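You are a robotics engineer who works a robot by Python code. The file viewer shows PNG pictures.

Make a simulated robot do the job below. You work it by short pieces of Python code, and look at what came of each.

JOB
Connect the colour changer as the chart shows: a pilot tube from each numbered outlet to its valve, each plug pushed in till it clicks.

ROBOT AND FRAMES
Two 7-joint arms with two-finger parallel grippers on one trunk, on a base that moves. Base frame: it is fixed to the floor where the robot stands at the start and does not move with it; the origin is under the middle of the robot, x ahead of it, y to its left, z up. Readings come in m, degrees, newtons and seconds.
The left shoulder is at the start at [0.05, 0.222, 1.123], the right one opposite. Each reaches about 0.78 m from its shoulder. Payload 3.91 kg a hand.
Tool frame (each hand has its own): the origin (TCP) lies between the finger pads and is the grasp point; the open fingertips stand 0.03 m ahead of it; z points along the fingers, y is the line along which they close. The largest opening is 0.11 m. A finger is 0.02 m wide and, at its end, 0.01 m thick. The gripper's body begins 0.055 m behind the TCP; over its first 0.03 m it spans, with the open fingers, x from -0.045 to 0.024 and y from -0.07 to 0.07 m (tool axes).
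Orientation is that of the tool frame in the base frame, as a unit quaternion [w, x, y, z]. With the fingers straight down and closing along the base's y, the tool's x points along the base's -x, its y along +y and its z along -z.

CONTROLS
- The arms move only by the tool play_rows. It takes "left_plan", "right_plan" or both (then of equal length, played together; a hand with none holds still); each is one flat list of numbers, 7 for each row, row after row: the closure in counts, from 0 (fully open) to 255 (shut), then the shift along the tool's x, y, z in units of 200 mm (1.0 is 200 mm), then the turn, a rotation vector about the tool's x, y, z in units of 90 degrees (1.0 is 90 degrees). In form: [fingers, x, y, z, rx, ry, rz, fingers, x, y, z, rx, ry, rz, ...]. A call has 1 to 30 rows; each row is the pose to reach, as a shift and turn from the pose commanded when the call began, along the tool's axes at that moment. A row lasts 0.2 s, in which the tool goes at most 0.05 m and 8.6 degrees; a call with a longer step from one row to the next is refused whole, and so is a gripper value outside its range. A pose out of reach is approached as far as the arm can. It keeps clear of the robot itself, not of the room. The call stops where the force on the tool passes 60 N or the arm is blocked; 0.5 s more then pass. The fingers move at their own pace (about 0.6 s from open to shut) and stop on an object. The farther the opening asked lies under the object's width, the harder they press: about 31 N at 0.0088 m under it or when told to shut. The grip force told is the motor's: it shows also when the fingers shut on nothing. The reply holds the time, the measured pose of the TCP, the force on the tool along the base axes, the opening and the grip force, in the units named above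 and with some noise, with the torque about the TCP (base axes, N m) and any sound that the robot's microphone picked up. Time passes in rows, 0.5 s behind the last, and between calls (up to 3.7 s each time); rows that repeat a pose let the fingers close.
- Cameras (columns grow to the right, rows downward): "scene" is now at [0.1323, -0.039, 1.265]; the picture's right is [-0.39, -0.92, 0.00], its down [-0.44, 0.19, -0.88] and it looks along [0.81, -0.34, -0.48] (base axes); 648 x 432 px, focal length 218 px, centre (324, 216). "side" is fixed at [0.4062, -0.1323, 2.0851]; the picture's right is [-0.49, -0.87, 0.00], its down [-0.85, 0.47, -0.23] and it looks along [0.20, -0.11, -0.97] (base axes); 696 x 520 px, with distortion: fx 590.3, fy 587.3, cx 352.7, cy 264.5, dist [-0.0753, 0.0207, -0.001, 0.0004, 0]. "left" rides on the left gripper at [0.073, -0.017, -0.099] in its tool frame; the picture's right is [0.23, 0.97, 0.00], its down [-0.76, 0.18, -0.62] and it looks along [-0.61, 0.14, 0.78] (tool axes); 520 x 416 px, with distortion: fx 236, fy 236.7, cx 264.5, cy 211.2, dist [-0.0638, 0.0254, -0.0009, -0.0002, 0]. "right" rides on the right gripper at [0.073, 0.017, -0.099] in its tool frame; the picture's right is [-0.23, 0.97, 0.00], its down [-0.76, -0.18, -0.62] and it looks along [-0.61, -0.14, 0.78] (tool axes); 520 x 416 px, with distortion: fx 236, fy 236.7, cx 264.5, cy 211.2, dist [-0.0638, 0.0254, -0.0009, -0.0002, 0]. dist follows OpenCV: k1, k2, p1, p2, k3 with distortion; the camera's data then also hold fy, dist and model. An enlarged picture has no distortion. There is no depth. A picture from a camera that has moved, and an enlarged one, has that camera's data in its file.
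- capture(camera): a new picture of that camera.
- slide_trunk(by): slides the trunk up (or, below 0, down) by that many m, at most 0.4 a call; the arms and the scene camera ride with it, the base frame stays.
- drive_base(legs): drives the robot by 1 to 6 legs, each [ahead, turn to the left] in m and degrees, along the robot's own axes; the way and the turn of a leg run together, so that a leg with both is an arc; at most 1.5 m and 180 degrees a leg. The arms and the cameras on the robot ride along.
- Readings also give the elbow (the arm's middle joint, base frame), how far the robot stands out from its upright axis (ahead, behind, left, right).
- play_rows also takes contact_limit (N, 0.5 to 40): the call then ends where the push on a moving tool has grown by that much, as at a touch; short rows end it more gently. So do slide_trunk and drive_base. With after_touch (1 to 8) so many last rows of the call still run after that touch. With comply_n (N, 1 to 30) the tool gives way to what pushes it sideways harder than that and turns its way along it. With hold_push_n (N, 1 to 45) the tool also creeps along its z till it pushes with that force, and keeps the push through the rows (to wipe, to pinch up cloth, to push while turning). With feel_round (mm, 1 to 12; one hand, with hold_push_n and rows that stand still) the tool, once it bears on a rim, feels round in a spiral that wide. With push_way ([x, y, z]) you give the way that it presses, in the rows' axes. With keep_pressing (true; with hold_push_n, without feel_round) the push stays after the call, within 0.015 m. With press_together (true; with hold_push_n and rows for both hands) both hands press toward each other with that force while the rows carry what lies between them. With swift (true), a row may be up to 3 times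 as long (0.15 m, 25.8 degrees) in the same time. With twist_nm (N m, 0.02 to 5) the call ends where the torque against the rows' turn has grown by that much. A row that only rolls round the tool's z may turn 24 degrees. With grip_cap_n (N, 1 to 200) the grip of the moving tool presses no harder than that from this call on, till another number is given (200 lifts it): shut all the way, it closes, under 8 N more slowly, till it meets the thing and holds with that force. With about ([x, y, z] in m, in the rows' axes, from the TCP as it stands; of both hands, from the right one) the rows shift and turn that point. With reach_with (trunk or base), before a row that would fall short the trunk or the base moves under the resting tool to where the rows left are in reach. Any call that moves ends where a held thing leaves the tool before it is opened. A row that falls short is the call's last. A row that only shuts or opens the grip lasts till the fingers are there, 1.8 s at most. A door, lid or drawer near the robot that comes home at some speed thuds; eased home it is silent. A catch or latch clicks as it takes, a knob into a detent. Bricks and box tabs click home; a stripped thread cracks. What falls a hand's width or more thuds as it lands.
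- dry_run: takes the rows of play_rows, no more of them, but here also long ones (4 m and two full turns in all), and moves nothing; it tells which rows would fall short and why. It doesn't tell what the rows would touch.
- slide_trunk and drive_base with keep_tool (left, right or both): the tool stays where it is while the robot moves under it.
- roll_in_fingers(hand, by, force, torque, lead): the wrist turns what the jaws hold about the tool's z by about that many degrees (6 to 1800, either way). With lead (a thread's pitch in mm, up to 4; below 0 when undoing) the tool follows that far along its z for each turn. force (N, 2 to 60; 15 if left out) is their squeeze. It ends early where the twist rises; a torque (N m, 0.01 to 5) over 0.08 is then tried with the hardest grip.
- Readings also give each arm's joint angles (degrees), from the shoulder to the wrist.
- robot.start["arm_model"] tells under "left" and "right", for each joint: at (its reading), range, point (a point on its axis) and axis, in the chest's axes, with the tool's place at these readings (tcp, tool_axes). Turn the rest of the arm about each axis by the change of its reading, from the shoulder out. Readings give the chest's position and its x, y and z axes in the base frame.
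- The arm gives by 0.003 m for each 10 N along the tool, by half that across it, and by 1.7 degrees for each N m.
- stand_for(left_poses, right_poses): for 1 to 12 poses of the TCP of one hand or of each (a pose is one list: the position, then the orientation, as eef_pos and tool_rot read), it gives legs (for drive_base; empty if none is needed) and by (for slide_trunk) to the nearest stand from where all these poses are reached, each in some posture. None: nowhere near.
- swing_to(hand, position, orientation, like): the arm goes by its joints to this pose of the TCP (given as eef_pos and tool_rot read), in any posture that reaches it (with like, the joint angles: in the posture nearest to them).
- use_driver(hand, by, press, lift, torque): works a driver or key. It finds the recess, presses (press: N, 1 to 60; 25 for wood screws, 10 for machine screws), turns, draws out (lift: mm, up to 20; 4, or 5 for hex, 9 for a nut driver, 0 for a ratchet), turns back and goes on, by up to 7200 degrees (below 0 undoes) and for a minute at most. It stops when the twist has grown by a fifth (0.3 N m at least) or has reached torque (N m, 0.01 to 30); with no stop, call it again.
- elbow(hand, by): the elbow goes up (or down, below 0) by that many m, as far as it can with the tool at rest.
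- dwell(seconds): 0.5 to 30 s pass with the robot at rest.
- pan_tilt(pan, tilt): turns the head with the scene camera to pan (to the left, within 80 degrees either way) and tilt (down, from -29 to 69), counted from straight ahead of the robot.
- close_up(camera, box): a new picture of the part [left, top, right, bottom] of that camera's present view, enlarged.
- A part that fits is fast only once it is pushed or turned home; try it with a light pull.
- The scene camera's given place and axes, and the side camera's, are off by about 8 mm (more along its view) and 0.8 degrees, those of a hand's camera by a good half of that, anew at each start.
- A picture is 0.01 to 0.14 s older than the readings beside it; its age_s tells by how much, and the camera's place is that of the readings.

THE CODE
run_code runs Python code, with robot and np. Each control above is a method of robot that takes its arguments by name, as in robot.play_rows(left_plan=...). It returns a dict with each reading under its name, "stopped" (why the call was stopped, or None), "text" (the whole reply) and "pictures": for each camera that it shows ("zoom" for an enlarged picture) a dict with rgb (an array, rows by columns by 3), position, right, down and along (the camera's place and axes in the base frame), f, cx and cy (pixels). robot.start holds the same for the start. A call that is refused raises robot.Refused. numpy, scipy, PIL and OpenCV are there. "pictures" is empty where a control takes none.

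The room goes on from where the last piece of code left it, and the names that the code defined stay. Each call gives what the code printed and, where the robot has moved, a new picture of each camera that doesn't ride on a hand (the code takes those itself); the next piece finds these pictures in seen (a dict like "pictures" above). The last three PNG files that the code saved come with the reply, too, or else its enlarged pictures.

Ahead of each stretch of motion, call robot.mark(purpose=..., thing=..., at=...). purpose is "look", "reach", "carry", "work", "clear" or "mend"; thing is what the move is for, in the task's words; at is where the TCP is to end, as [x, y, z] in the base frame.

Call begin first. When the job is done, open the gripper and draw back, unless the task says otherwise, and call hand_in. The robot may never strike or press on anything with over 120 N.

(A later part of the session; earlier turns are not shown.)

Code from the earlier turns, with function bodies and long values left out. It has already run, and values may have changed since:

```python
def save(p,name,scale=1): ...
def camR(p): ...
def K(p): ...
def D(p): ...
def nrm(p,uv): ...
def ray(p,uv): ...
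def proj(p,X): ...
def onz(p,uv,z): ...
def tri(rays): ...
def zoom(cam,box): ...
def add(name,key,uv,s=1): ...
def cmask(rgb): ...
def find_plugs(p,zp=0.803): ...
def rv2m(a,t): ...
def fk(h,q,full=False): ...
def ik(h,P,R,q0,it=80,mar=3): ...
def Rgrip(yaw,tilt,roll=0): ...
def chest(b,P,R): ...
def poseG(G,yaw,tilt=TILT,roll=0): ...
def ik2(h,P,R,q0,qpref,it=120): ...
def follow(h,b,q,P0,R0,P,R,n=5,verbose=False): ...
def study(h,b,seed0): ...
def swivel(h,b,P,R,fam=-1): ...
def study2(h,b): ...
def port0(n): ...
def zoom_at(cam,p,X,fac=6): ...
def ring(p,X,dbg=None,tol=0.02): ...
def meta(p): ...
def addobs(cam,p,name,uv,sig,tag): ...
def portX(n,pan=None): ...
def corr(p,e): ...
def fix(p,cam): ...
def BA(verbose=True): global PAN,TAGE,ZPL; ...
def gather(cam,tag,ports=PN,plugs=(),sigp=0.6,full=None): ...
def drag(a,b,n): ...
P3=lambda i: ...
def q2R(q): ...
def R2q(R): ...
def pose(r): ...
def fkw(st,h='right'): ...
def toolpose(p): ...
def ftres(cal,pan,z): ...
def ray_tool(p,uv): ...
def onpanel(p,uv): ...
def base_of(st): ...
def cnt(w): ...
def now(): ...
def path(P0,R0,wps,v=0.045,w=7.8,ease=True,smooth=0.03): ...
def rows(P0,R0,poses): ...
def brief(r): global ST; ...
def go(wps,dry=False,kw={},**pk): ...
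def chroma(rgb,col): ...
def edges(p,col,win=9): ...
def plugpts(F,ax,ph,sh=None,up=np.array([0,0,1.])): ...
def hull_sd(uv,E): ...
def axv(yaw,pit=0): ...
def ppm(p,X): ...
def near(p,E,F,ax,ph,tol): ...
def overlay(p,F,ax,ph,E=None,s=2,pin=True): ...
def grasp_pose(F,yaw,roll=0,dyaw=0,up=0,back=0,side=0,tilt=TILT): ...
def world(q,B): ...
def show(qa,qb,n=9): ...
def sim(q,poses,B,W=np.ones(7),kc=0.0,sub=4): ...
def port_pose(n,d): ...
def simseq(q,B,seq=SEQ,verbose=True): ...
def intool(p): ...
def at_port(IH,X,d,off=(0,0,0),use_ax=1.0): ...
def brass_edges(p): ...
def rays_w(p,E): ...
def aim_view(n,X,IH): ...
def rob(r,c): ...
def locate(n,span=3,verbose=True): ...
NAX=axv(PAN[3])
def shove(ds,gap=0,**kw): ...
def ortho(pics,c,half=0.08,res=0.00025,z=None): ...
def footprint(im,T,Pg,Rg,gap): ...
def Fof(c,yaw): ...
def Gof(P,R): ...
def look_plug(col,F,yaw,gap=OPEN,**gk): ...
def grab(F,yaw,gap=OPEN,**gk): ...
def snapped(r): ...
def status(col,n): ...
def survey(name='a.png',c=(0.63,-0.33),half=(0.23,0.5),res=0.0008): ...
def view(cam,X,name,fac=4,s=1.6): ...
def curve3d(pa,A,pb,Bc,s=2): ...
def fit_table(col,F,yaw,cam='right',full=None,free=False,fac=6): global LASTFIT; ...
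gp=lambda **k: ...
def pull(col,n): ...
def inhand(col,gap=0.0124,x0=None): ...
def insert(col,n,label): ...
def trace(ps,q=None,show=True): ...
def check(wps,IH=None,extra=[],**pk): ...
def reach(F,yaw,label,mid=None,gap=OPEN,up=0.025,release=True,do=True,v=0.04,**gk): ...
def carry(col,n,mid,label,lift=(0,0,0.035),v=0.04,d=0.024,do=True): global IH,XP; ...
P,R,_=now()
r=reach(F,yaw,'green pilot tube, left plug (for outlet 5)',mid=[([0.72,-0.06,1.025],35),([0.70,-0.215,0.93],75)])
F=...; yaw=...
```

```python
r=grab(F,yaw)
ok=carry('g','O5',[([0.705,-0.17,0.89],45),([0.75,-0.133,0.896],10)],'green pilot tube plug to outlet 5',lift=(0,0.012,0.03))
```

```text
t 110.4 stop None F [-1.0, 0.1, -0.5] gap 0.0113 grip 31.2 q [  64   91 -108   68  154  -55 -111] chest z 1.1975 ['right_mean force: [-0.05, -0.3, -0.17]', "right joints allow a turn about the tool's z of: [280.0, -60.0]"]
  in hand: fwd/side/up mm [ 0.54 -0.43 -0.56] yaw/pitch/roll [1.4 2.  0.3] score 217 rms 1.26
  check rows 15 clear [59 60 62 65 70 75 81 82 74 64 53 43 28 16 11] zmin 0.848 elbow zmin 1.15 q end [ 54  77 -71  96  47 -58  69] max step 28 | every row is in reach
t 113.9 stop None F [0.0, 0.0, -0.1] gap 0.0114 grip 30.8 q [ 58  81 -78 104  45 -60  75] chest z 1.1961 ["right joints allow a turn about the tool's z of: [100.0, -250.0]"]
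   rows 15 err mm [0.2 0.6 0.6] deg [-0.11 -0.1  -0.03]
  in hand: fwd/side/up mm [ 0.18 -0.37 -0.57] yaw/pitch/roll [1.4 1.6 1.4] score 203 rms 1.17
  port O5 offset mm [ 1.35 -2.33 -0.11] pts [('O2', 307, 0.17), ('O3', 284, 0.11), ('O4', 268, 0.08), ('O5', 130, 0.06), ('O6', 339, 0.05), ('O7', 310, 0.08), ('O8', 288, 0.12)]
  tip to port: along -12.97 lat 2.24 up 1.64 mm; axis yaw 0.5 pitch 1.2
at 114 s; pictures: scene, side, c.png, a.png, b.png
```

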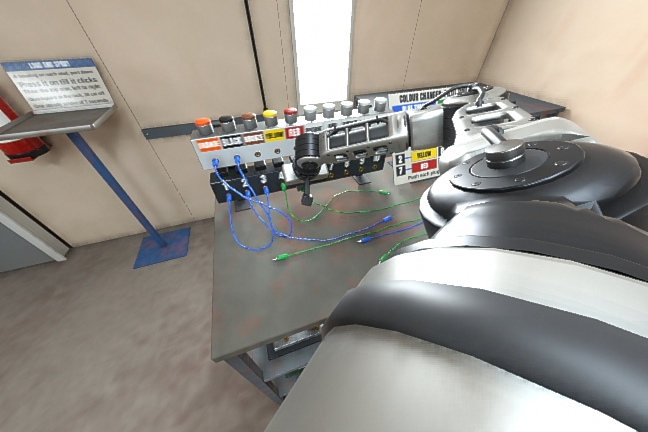

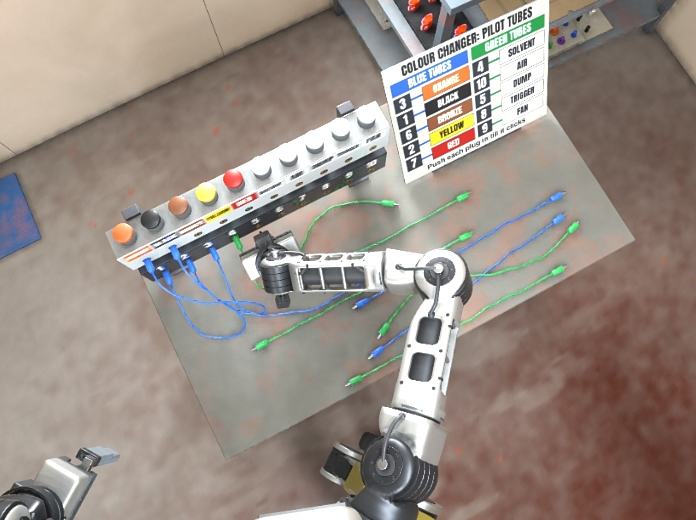

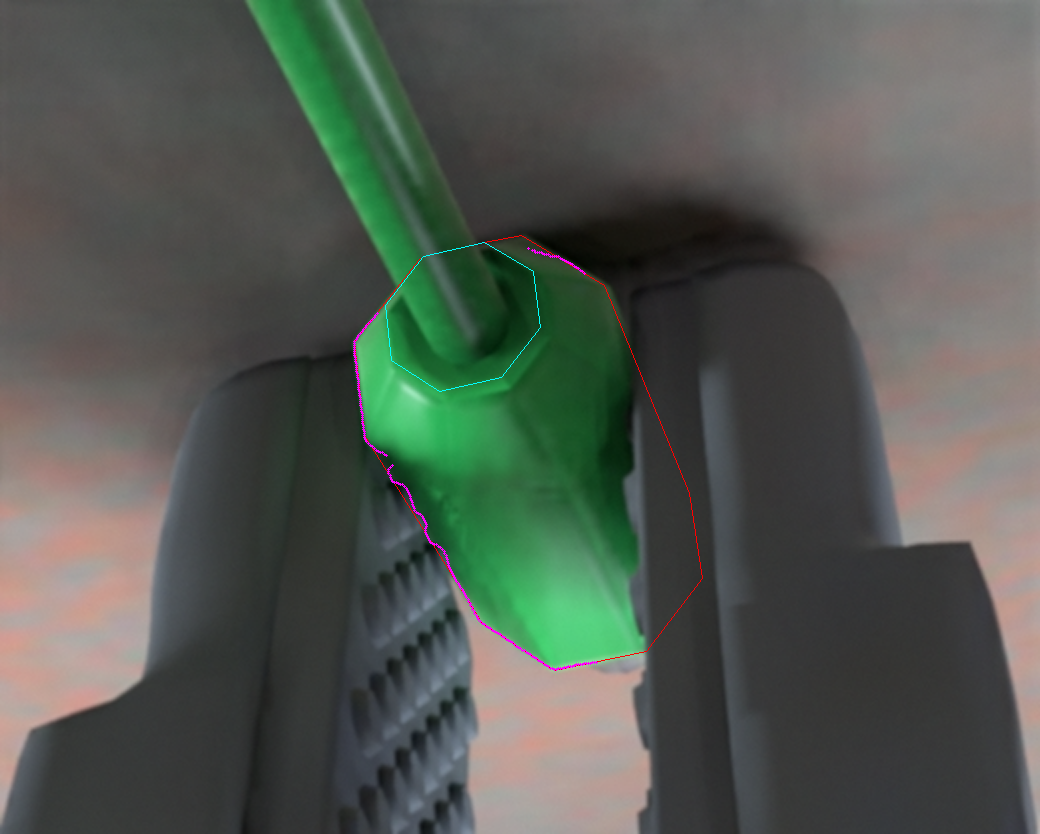

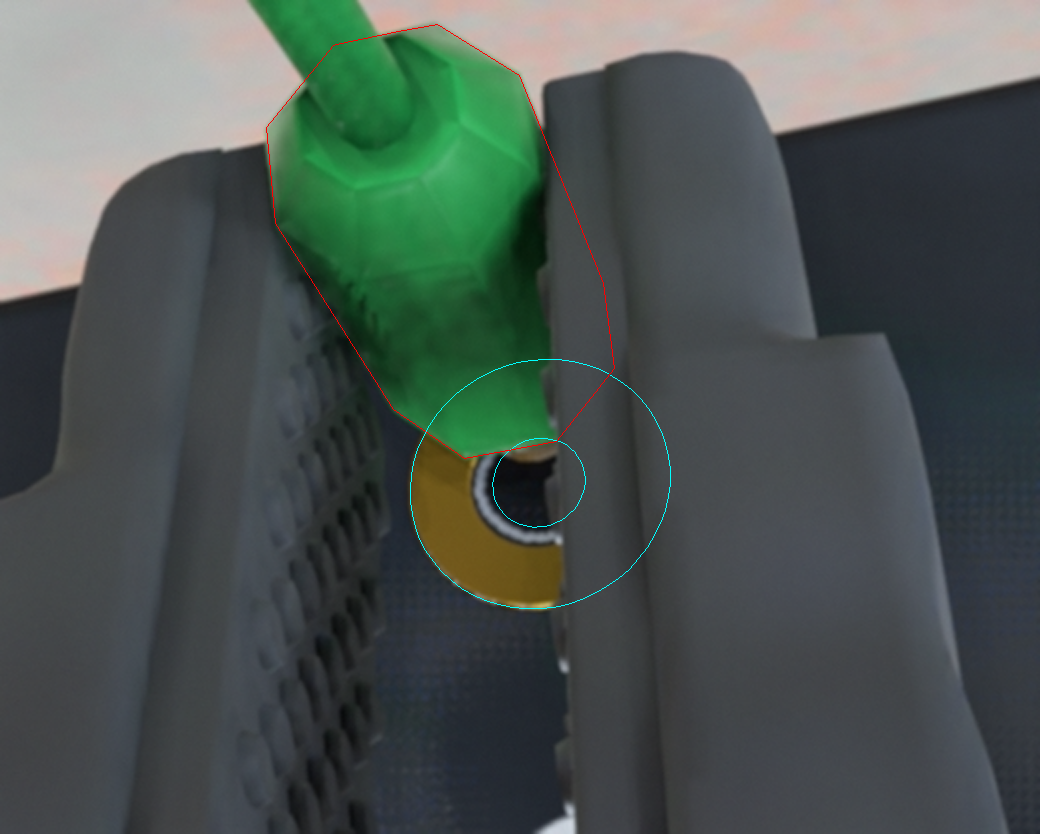

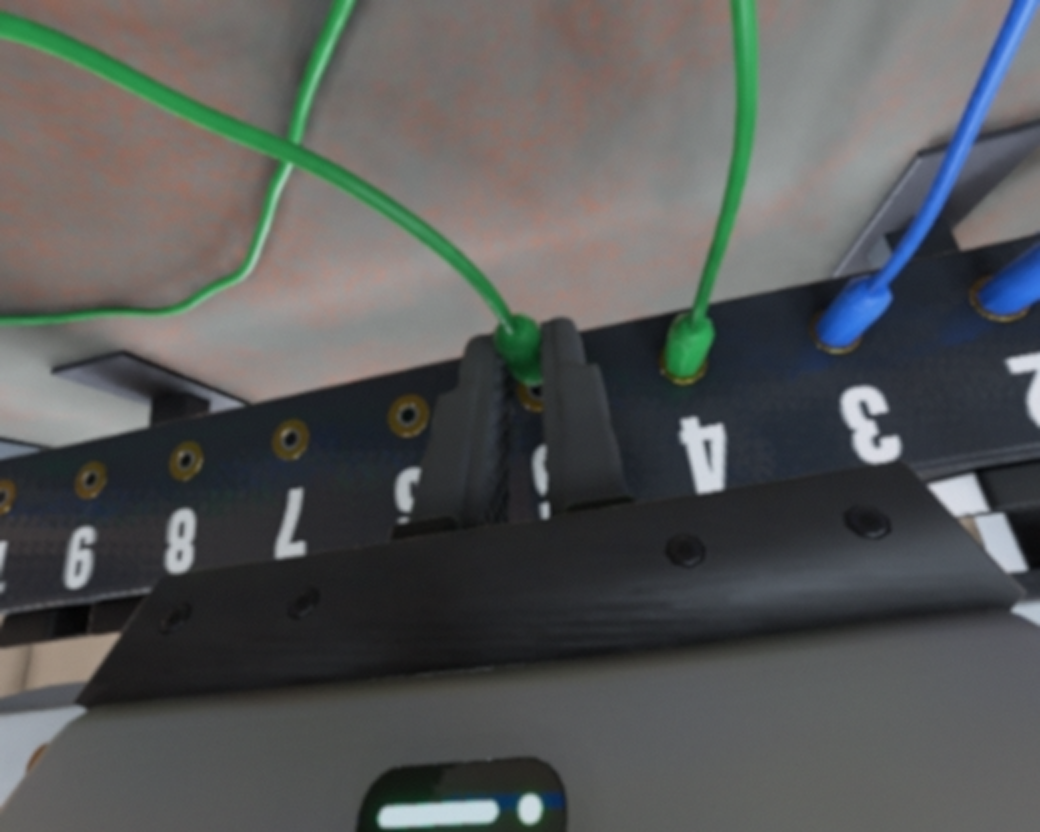

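```python
r=insert('g','O5','green pilot tube plug into outlet 5')
if snapped(r): r=pull('g','O5')
fd=survey('b.png');p=view('scene',[0.66,-0.22,0.84],'c.png',3)
F,yaw,im=fit_table('b',Fof([0.579,-0.247],90),90,cam='scene',free=True)
for mid in ([([0.66,-0.20,0.92],45)],[([0.65,-0.12,0.93],70)],[([0.65,-0.25,0.92],20)]):
    r=reach(F,yaw,'',mid=mid,do=False)
```

```text
t 116.3 stop None F [-14.9, 0.8, 3.3] gap 0.0113 grip 30.9 q [ 60  77 -77  96  50 -59  68] chest z 1.1954 ["right joints allow a turn about the tool's z of: [100.0, -240.0]", 'heard: snap']
  in hand: fwd/side/up mm [-0.09 -0.31 -0.58] yaw/pitch/roll [1.6 2.5 0.9] score 197 rms 1.52
  tip to port: along 12.15 lat 0.41 up 0.22 mm; axis yaw 0.3 pitch 0.3
t 117.2 stop None F [6.5, 1.7, 0.0] gap 0.0113 grip 31.2 q [ 59  78 -77  97  48 -58  70] chest z 1.1955 ['right_mean force: [6.36, 0.92, -0.04]', "right joints allow a turn about the tool's z of: [100.0, -240.0]"]
  in hand: fwd/side/up mm [-0.2  -0.28 -0.53] yaw/pitch/roll [1.7 2.5 0.7] score 184 rms 1.41
  tip to port: along 12.13 lat 0.46 up 0.43 mm; axis yaw 0.3 pitch 1.6
   g [ 0.75  -0.407] yaw -126 area 412
   g [ 0.681 -0.558] yaw -88 area 430
   g [ 0.604 -0.016] yaw 89 area 439
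   g [ 0.599 -0.519] yaw -90 area 430
   b [ 0.579 -0.247] yaw 89 area 397
   b [ 0.577 -0.75 ] yaw -89 area 424
   b [ 0.531 -0.723] yaw -83 area 424
   g [ 0.507 -0.26 ] yaw 114 area 441
   g [ 0.498 -0.742] yaw -74 area 451
   b [ 0.472 -0.224] yaw 97 area 416
   g [ 0.442 -0.154] yaw 88 area 432
   g [ 0.432 -0.656] yaw -90 area 467
  fit scene F [ 0.5786 -0.2334  0.8249] yaw 90.6 pitch -0.0 roll 2.5 n 128 rms 0.39
  check rows 16 clear [  8  24  41  55  70  85 101 118 130 136 143 150 158 167 174 175] zmin 0.845 elbow zmin 1.16 q end [  80  111 -123   97  137  -46 -105] max step 27 | every row is in reach
  check rows 17 clear [  8  24  37  47  57  68  80  92  99 106 114 124 136 150 163 172 175] zmin 0.845 elbow zmin 1.16 q end [  69  109 -117   97  144  -43 -110] max step 18 | every row is in reach
  check rows 17 clear [  8  25  51  76 102 127 145 151 157 162 162 163 165 168 172 176 175] zmin 0.845 elbow zmin 1.16 q end [-11 109 -62  97  15  39  32] max step 14 | every row is in reach
at 117 s; pictures: scene, side, a.png, b.png, c.png
```

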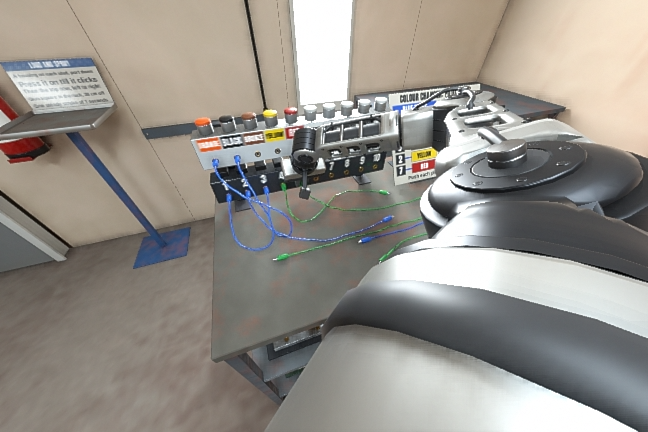

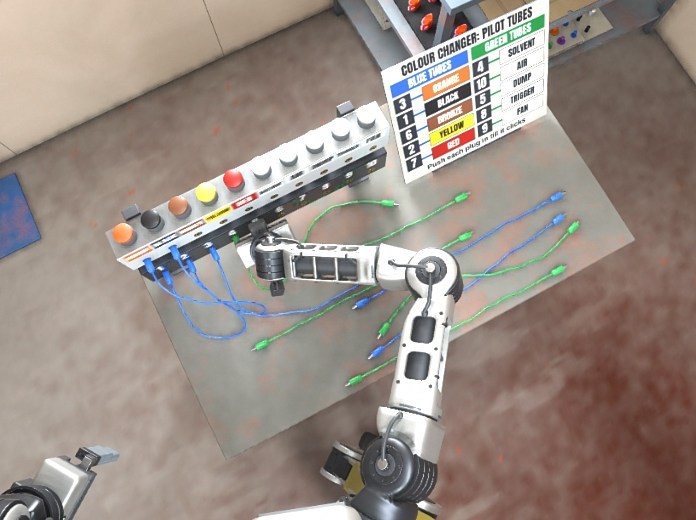

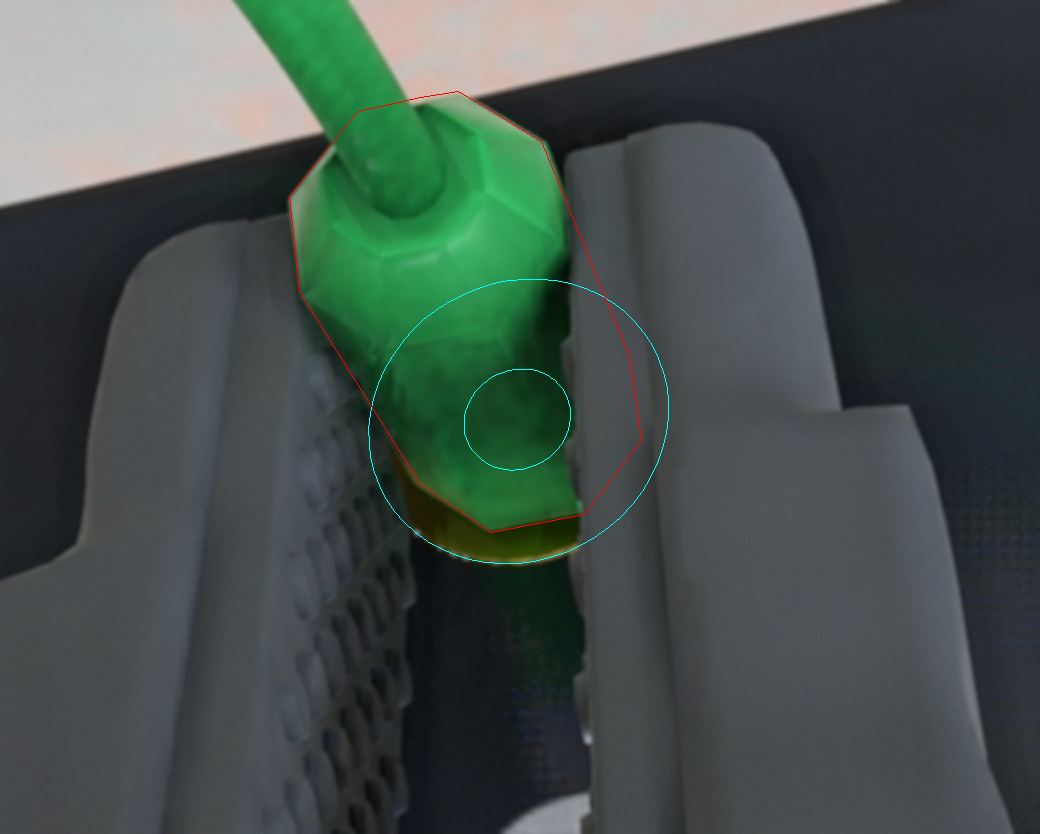

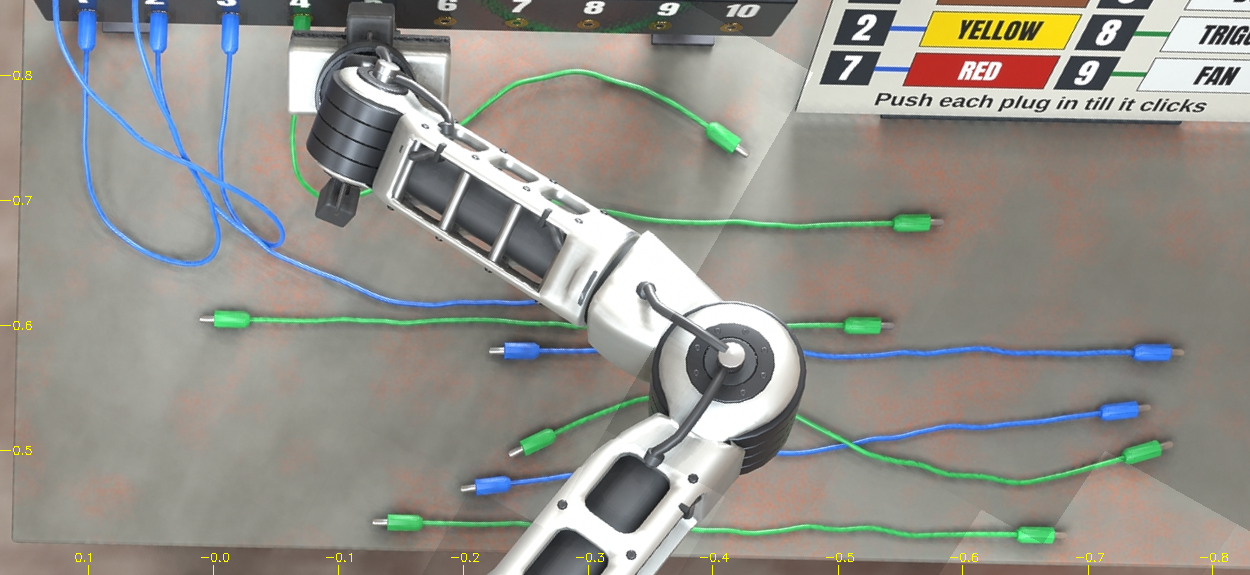

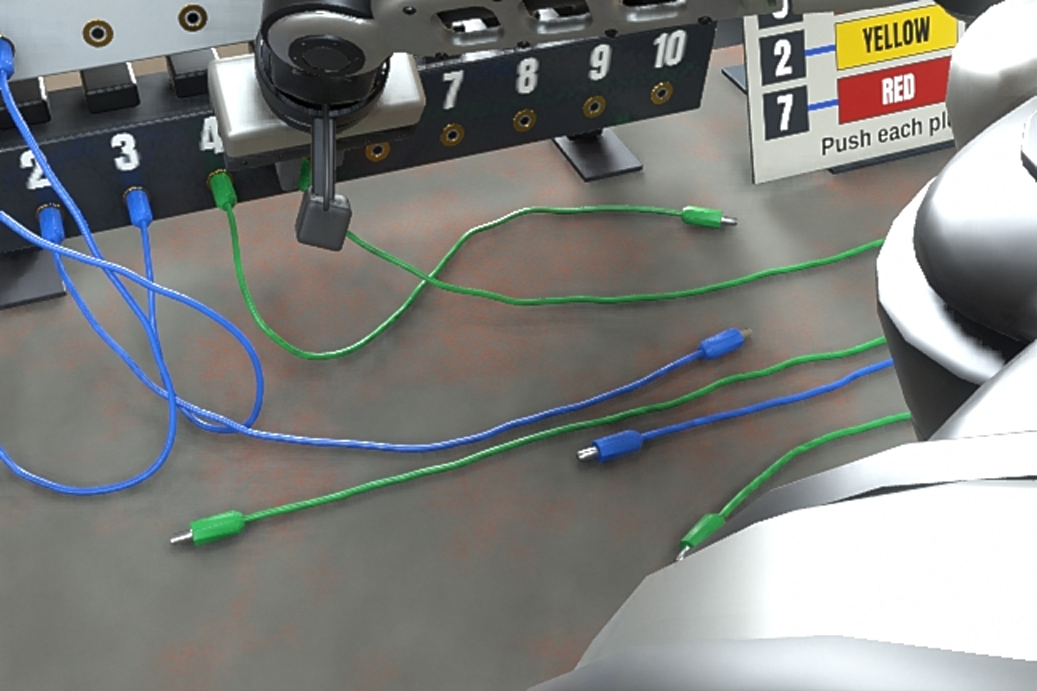

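```python
F,yaw,im=fit_table('b',Fof([0.63,-0.347],-80),-80,cam='scene',free=True)
r=reach(F,yaw,'free plug of the blue tube from outlet 2 (for YELLOW)',mid=[([0.68,-0.25,0.925],-45)])
if r: F,yaw=look_plug('b',F,yaw)
```

```text
fit scene F [ 0.6317 -0.3612  0.8249] yaw -81.4 pitch 0.1 roll 0.8 n 121 rms 0.22
  check rows 14 clear [  8  23  39  52  65  79  94 108 113 116 120 125 128 130] zmin 0.845 elbow zmin 1.16 q end [ 44  93 -85 106  53 -77 145] max step 8 | every row is in reach
t 118.2 stop None F [0.7, -0.3, -0.6] gap 0.0204 grip 0.1 q [ 59  78 -77  98  48 -58  70] chest z 1.197 ['right_mean force: [0.58, -0.19, 0.04]', "right joints allow a turn about the tool's z of: [100.0, -240.0]"]
t 121.5 stop None F [0.4, 0.2, 1.0] gap 0.0204 grip 0.1 q [ 47  96 -85 110  55 -80 143] chest z 1.197 ["right joints allow a turn about the tool's z of: [30.0, -310.0]"]
   err mm [-4.7  0.1  1.5] [-0.04  0.25 -0.06] elbow [0.4478, -0.3908, 1.2066]
  fit right F [ 0.631  -0.3626  0.8264] yaw -80.9 pitch 0.4 roll 0.5 n 500 rms 0.64
at 121 s; pictures: scene, side, a.png, b.png
```

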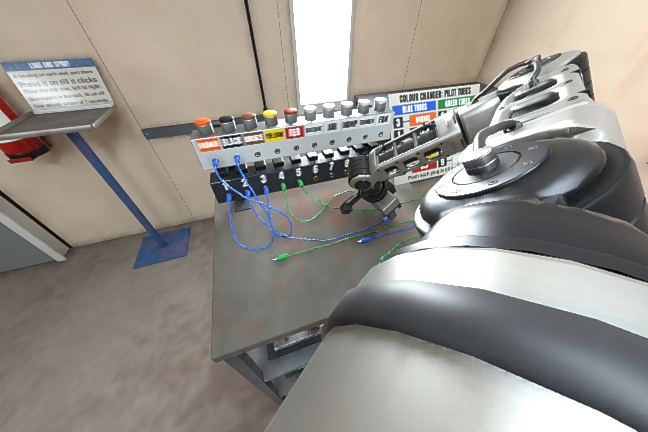

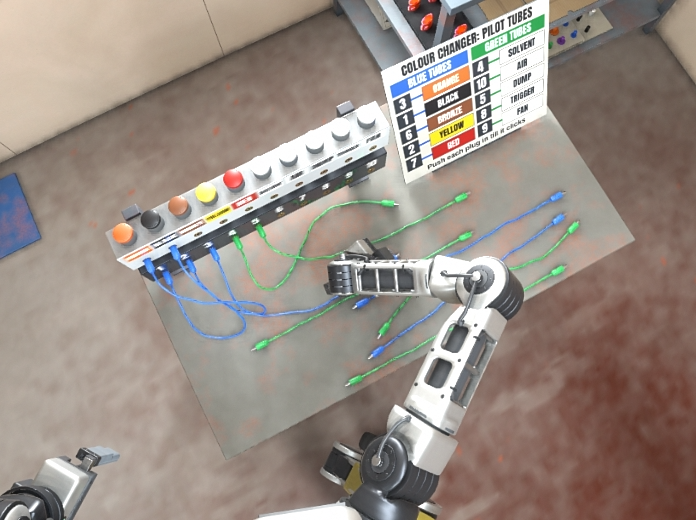

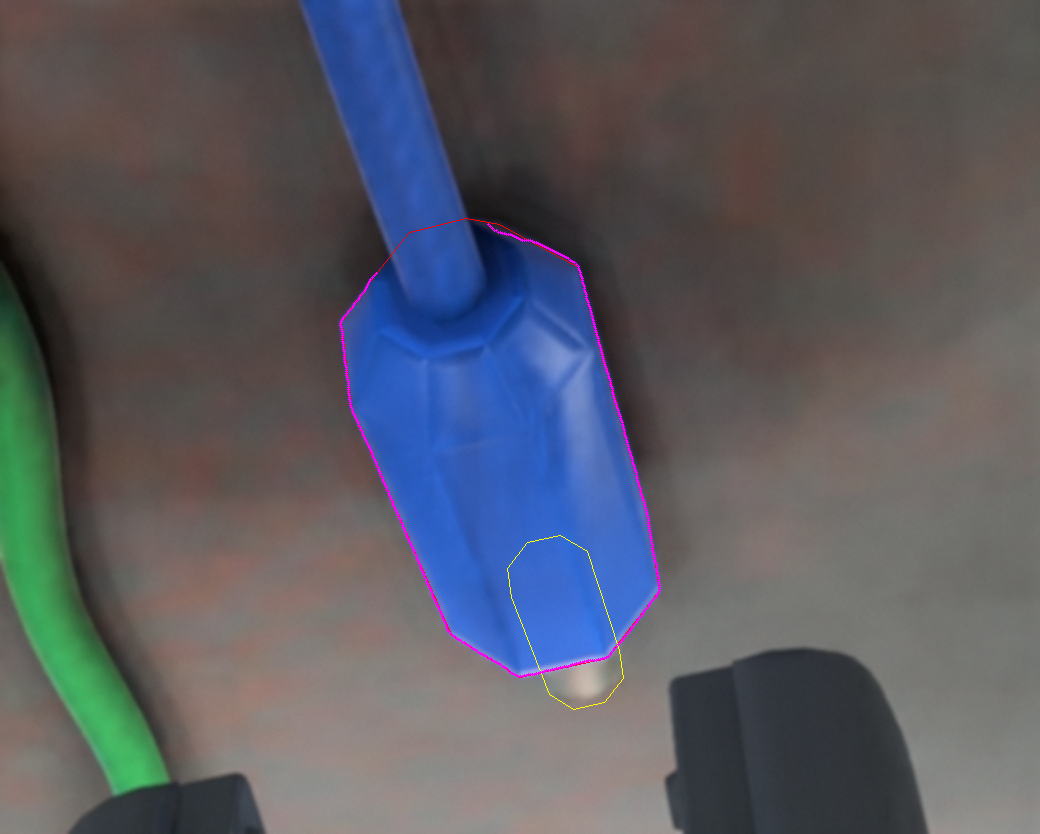

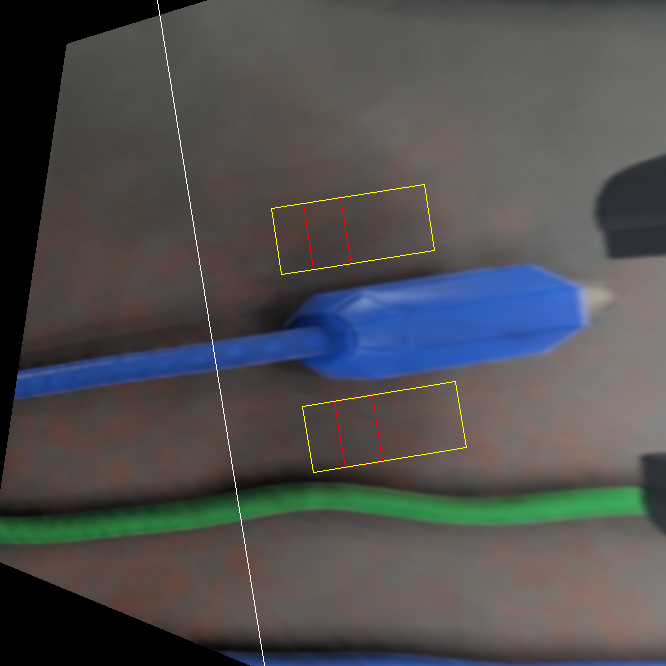

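```python
r=grab(F,yaw)
ok=carry('b','V4',[([0.665,-0.22,0.97],-48),([0.73,-0.095,1.008],-10)],'blue tube from outlet 2 to the YELLOW valve',lift=(0.0,0.008,0.04))
```

```text
t 123.1 stop None F [0.1, 0.2, -0.4] gap 0.0114 grip 30.9 q [ 45  93 -86 106  54 -77 144] chest z 1.1969 ['right_mean force: [-0.14, 0.01, -0.06]', "right joints allow a turn about the tool's z of: [20.0, -310.0]"]
  in hand: fwd/side/up mm [-2.47 -0.09 -0.58] yaw/pitch/roll [ 0.2 -0.3  1.1] score 235 rms 1.66
  check rows 14 clear [131 131 128 125 124 123 119 108  95  81  68  46  23  11] zmin 0.857 elbow zmin 1.15 q end [ 63  71 -57  99  52 -81  62] max step 9 | every row is in reach
t 126.4 stop None F [0.4, -0.1, 0.6] gap 0.0114 grip 31.1 q [ 71  75 -68 107  54 -81  68] chest z 1.1934 ["right joints allow a turn about the tool's z of: [100.0, -240.0]"]
   rows 14 err mm [ 1.6  0.4 -0.5] deg [-0.    0.07  0.01]
  in hand: fwd/side/up mm [-1.35 -0.18 -1.25] yaw/pitch/roll [-0.1  0.5  0.5] score 262 rms 0.93
  port V4 offset mm [ 1.54 -1.52  0.06] pts [('V1', 326, 0.18), ('V2', 276, 0.08), ('V3', 382, 0.04), ('V4', 128, 0.06), ('V5', 338, 0.04), ('V6', 309, 0.06), ('V7', 286, 0.14)]
  tip to port: along -13.39 lat 0.78 up -1.00 mm; axis yaw -1.0 pitch -0.1
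at 126 s; pictures: scene, side, c.png, a.png, b.png
```

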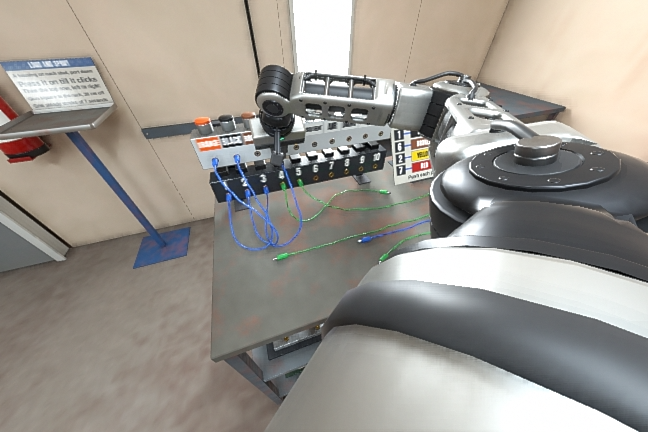

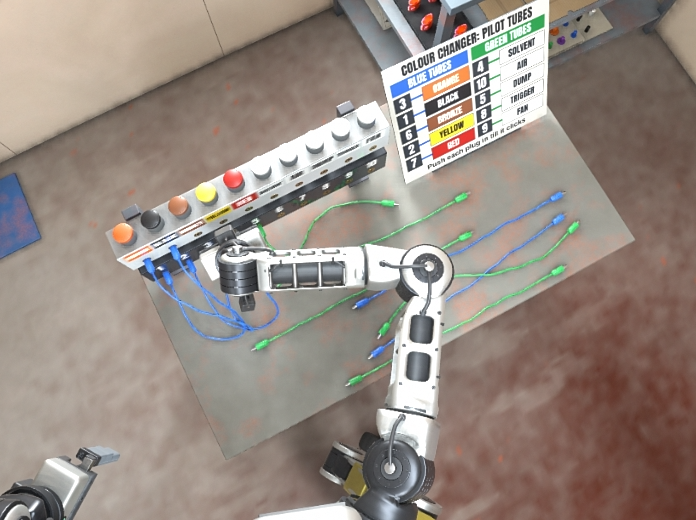

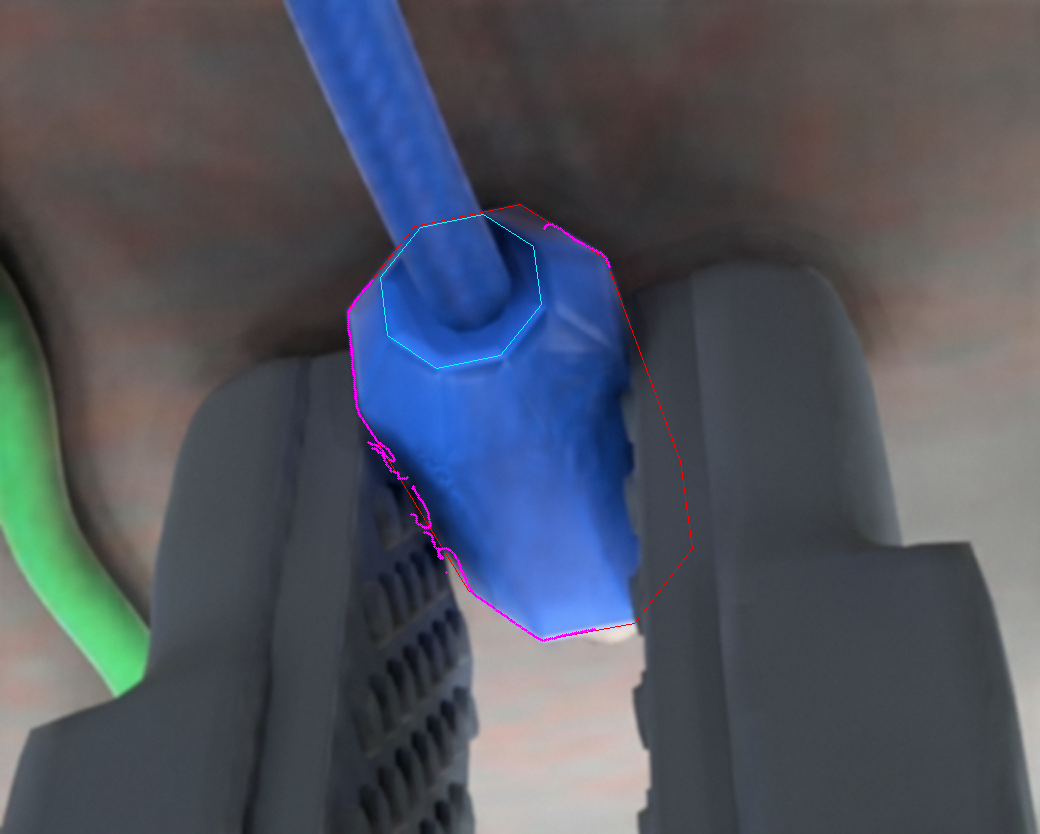

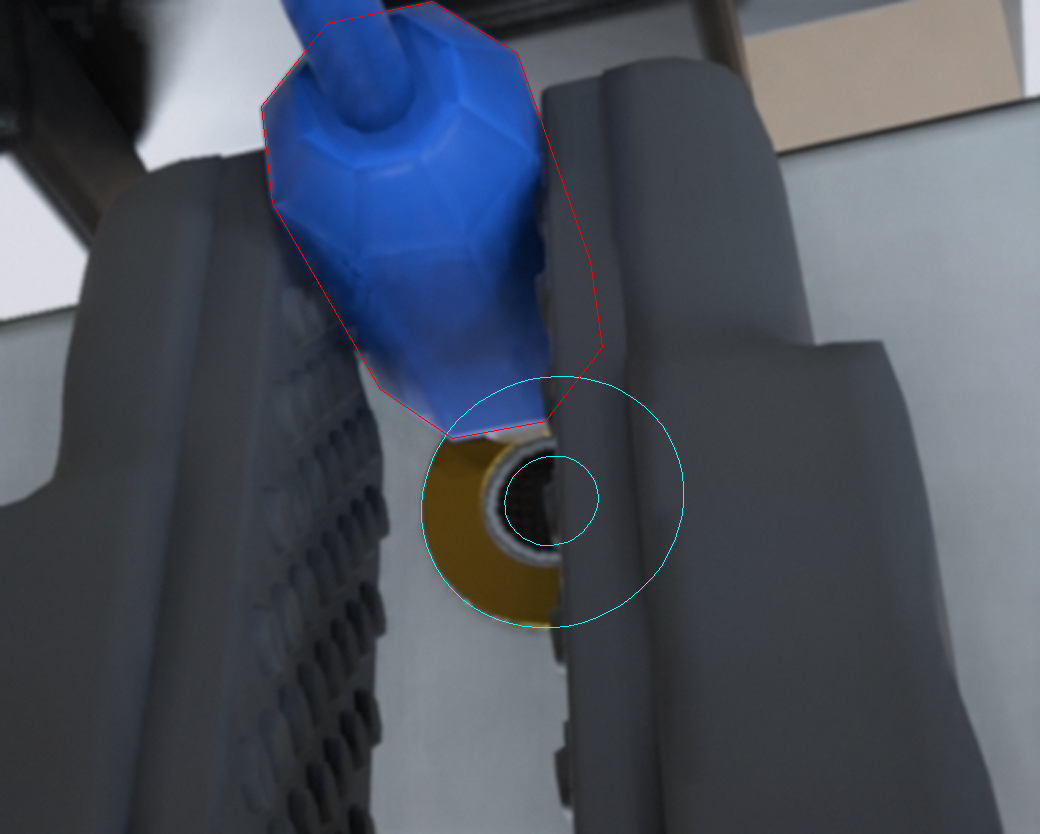

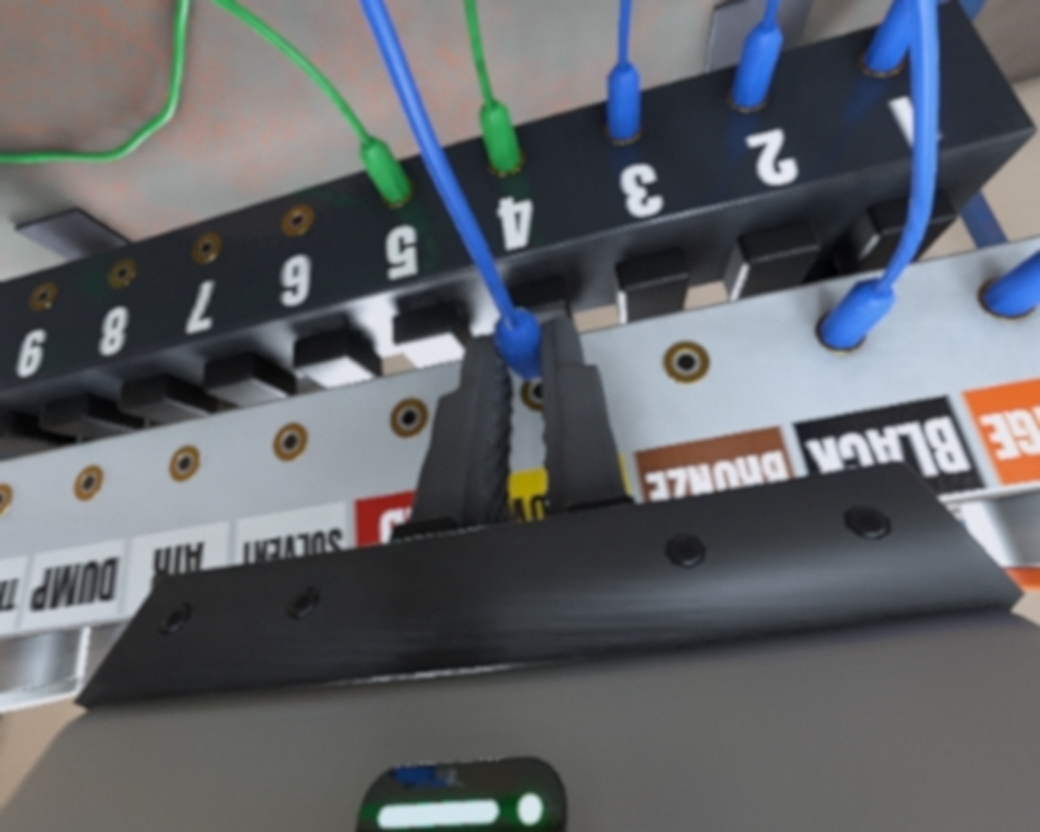

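```python
r=insert('b','V4','blue plug into the YELLOW valve')
if snapped(r): r=pull('b','V4')
fd=survey('b.png');p=view('scene',[0.68,-0.15,0.86],'c.png',2.6)
F,yaw,im=fit_table('b',Fof([0.579,-0.247],90),90,cam='scene',free=True)
for mid in ([([0.64,-0.16,1.0],50)],[([0.65,-0.10,1.02],65),([0.59,-0.22,0.92],88)]):
    r=reach(F,yaw,'',mid=mid,do=False)
```

```text
t 128.7 stop None F [-15.1, -0.8, -2.1] gap 0.0114 grip 31.1 q [ 71  72 -67  99  56 -80  62] chest z 1.1943 ["right joints allow a turn about the tool's z of: [110.0, -240.0]", 'heard: snap']
  in hand: fwd/side/up mm [-1.22 -0.18 -1.31] yaw/pitch/roll [ 0.3 -0.1  1.1] score 273 rms 0.75
  tip to port: along 11.92 lat 0.36 up -0.26 mm; axis yaw 0.3 pitch -1.7
t 129.5 stop None F [5.5, 1.5, -3.9] gap 0.0114 grip 31.0 q [ 71  73 -67 101  55 -79  64] chest z 1.1945 ['right_mean force: [5.44, 0.42, -2.68]', "right joints allow a turn about the tool's z of: [110.0, -240.0]"]
  in hand: fwd/side/up mm [-1.38 -0.15 -1.23] yaw/pitch/roll [ 0.3 -0.1  0.8] score 273 rms 0.70
  tip to port: along 11.61 lat 0.32 up 0.06 mm; axis yaw 0.3 pitch -0.4
   g [ 0.75  -0.407] yaw -126 area 412
   g [ 0.681 -0.558] yaw -88 area 431
   g [ 0.604 -0.016] yaw 89 area 441
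   g [ 0.599 -0.519] yaw -90 area 430
   b [ 0.579 -0.247] yaw 90 area 395
   b [ 0.578 -0.75 ] yaw -89 area 425
   b [ 0.531 -0.723] yaw -84 area 425
   g [ 0.507 -0.261] yaw 114 area 452
   g [ 0.498 -0.742] yaw -74 area 450
   b [ 0.472 -0.224] yaw 97 area 416
   g [ 0.442 -0.154] yaw 89 area 437
  fit scene F [ 0.5786 -0.2334  0.8249] yaw 90.7 pitch -0.1 roll 1.5 n 129 rms 0.31
  check rows 15 clear [  9  26  44  61  79  97 116 135 146 150 156 162 169 174 175] zmin 0.845 elbow zmin 1.17 q end [  85  112 -125   97  134  -48 -102] max step 20 | every row is in reach
  check rows 18 clear [  9  25  38  50  62  74  87 100 108 116 126 136 146 156 167 172 174 175] zmin 0.845 elbow zmin 1.17 q end [  77  110 -121   97  138  -45 -106] max step 17 | every row is in reach
at 130 s; pictures: scene, side, a.png, b.png, c.png
```

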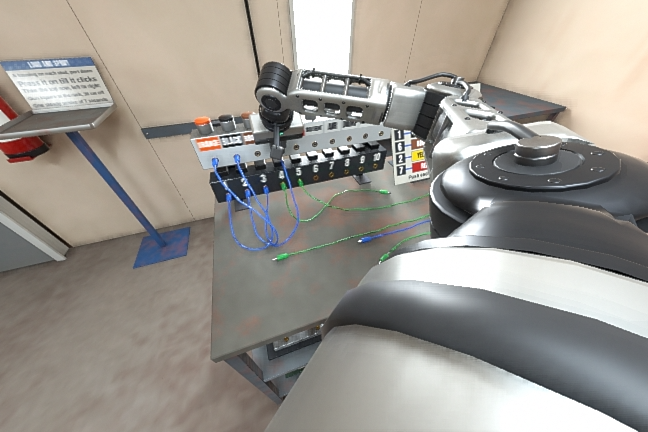

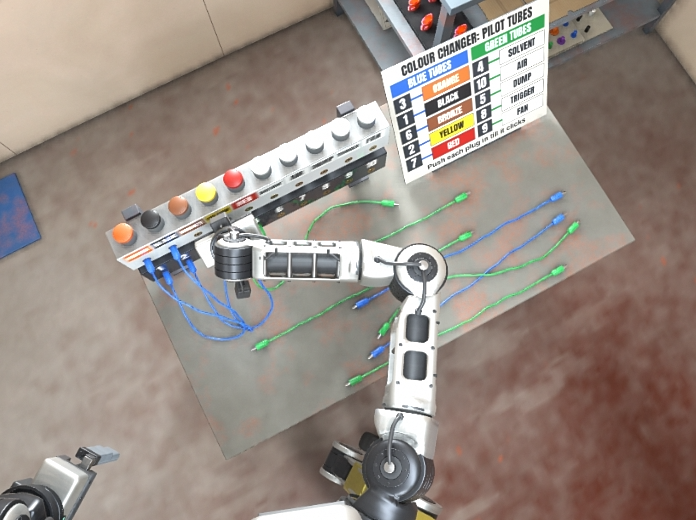

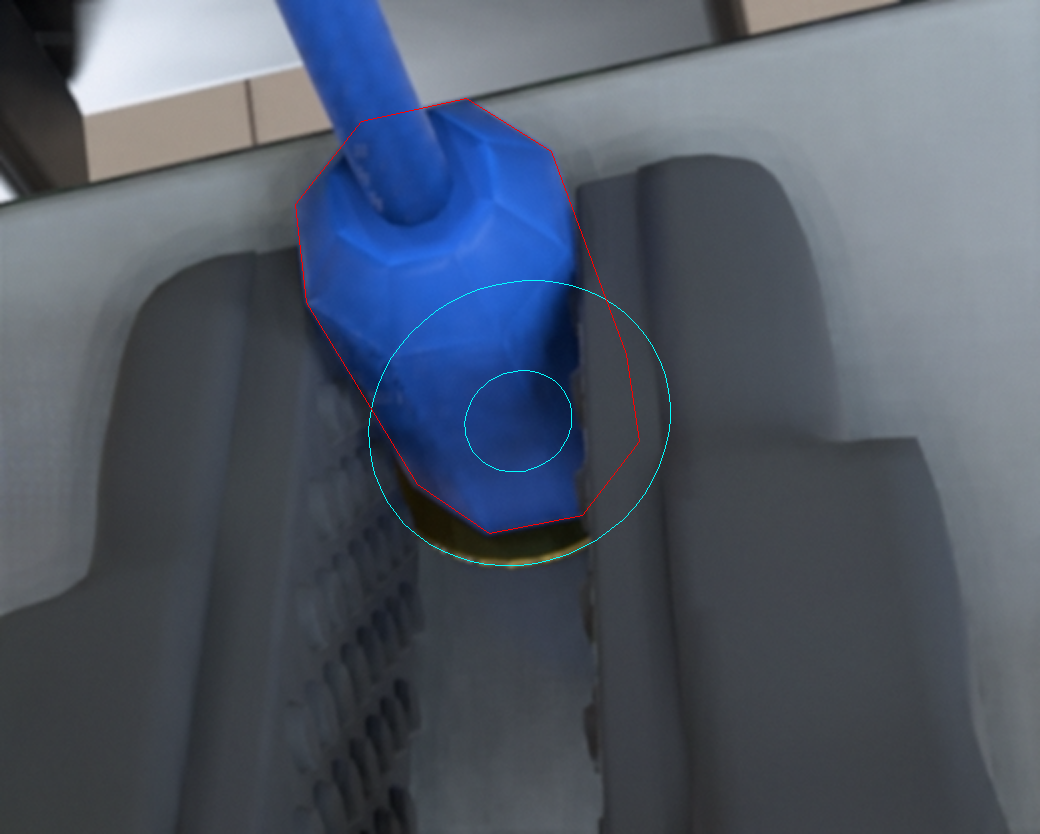

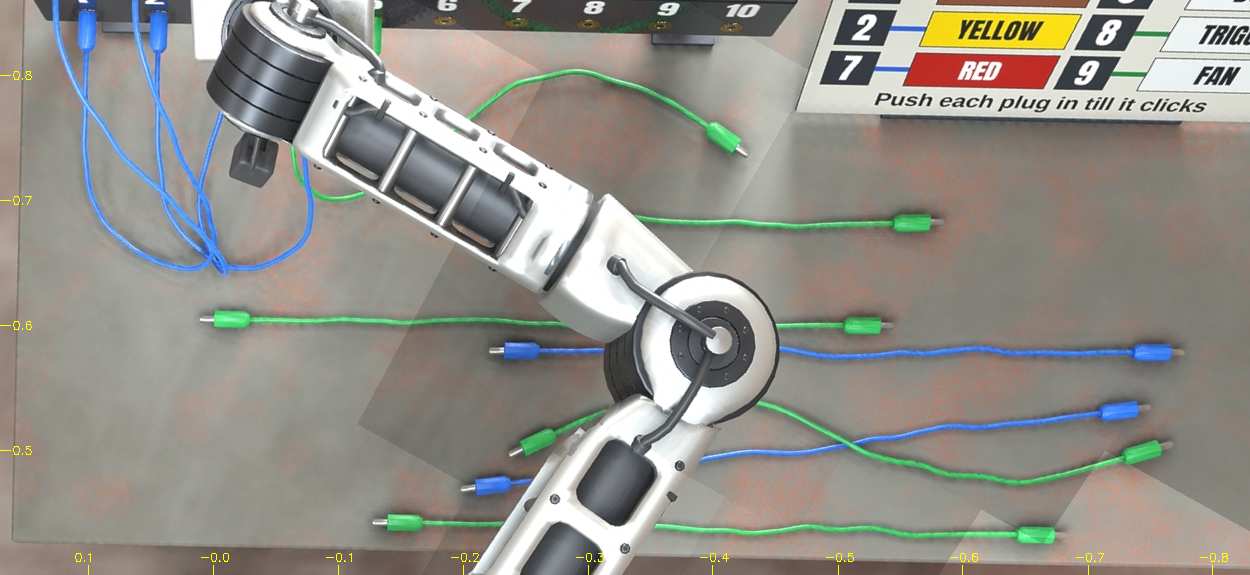

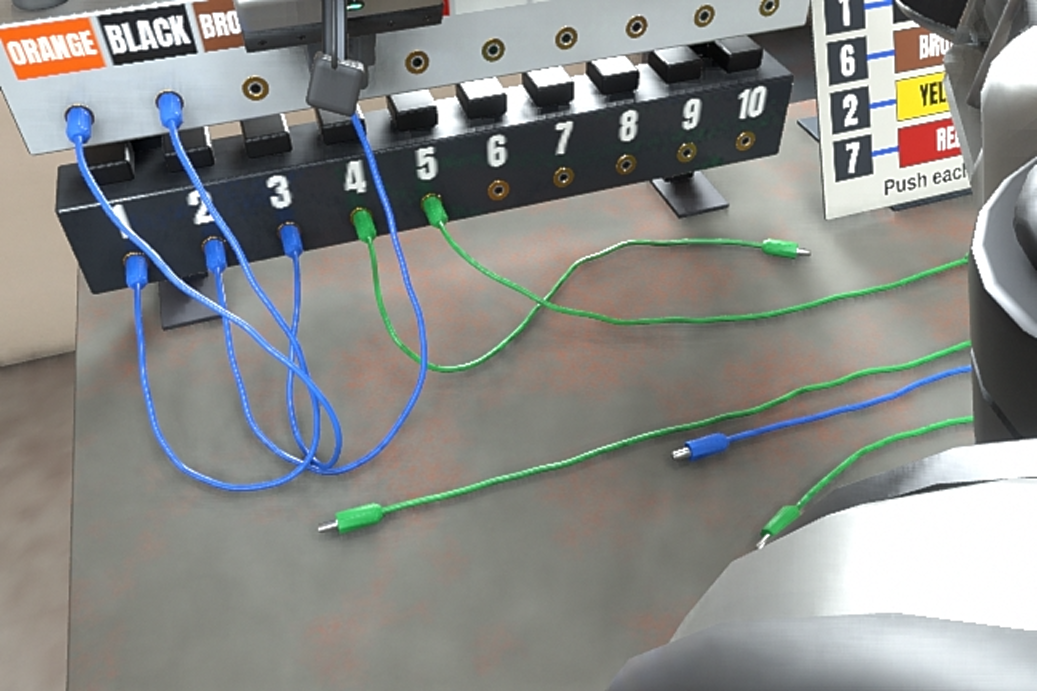

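```python
r=reach(F,yaw,'blue pilot tube, left plug (for outlet 6)',mid=[([0.65,-0.12,1.015],58),([0.59,-0.225,0.91],86)])
if r: F,yaw=look_plug('b',F,yaw)
```

```text
check rows 17 clear [  9  25  40  52  65  79  93 108 118 128 136 145 155 165 172 174 175] zmin 0.845 elbow zmin 1.17 q end [  80  111 -123   97  137  -46 -104] max step 18 | every row is in reach
t 130.9 stop None F [0.5, 0.4, 0.3] gap 0.0204 grip 0.1 q [ 71  73 -67 100  55 -79  64] chest z 1.193 ['right_mean force: [0.03, 0.23, -0.3]', "right joints allow a turn about the tool's z of: [110.0, -240.0]"]
t 134.7 stop None F [0.5, 0.1, -0.3] gap 0.0204 grip 0.1 q [  80  115 -117  100  132  -52  -99] chest z 1.1922 ["right joints allow a turn about the tool's z of: [290.0, -80.0]"]
   err mm [-1.6 -1.8  1.8] [0.11 0.45 0.04] elbow [0.3547, -0.4327, 1.2044]
  fit right F [ 0.5786 -0.2325  0.825 ] yaw 90.0 pitch 0.6 roll -1.5 n 498 rms 0.49
at 135 s; pictures: scene, side, a.png, b.png
```

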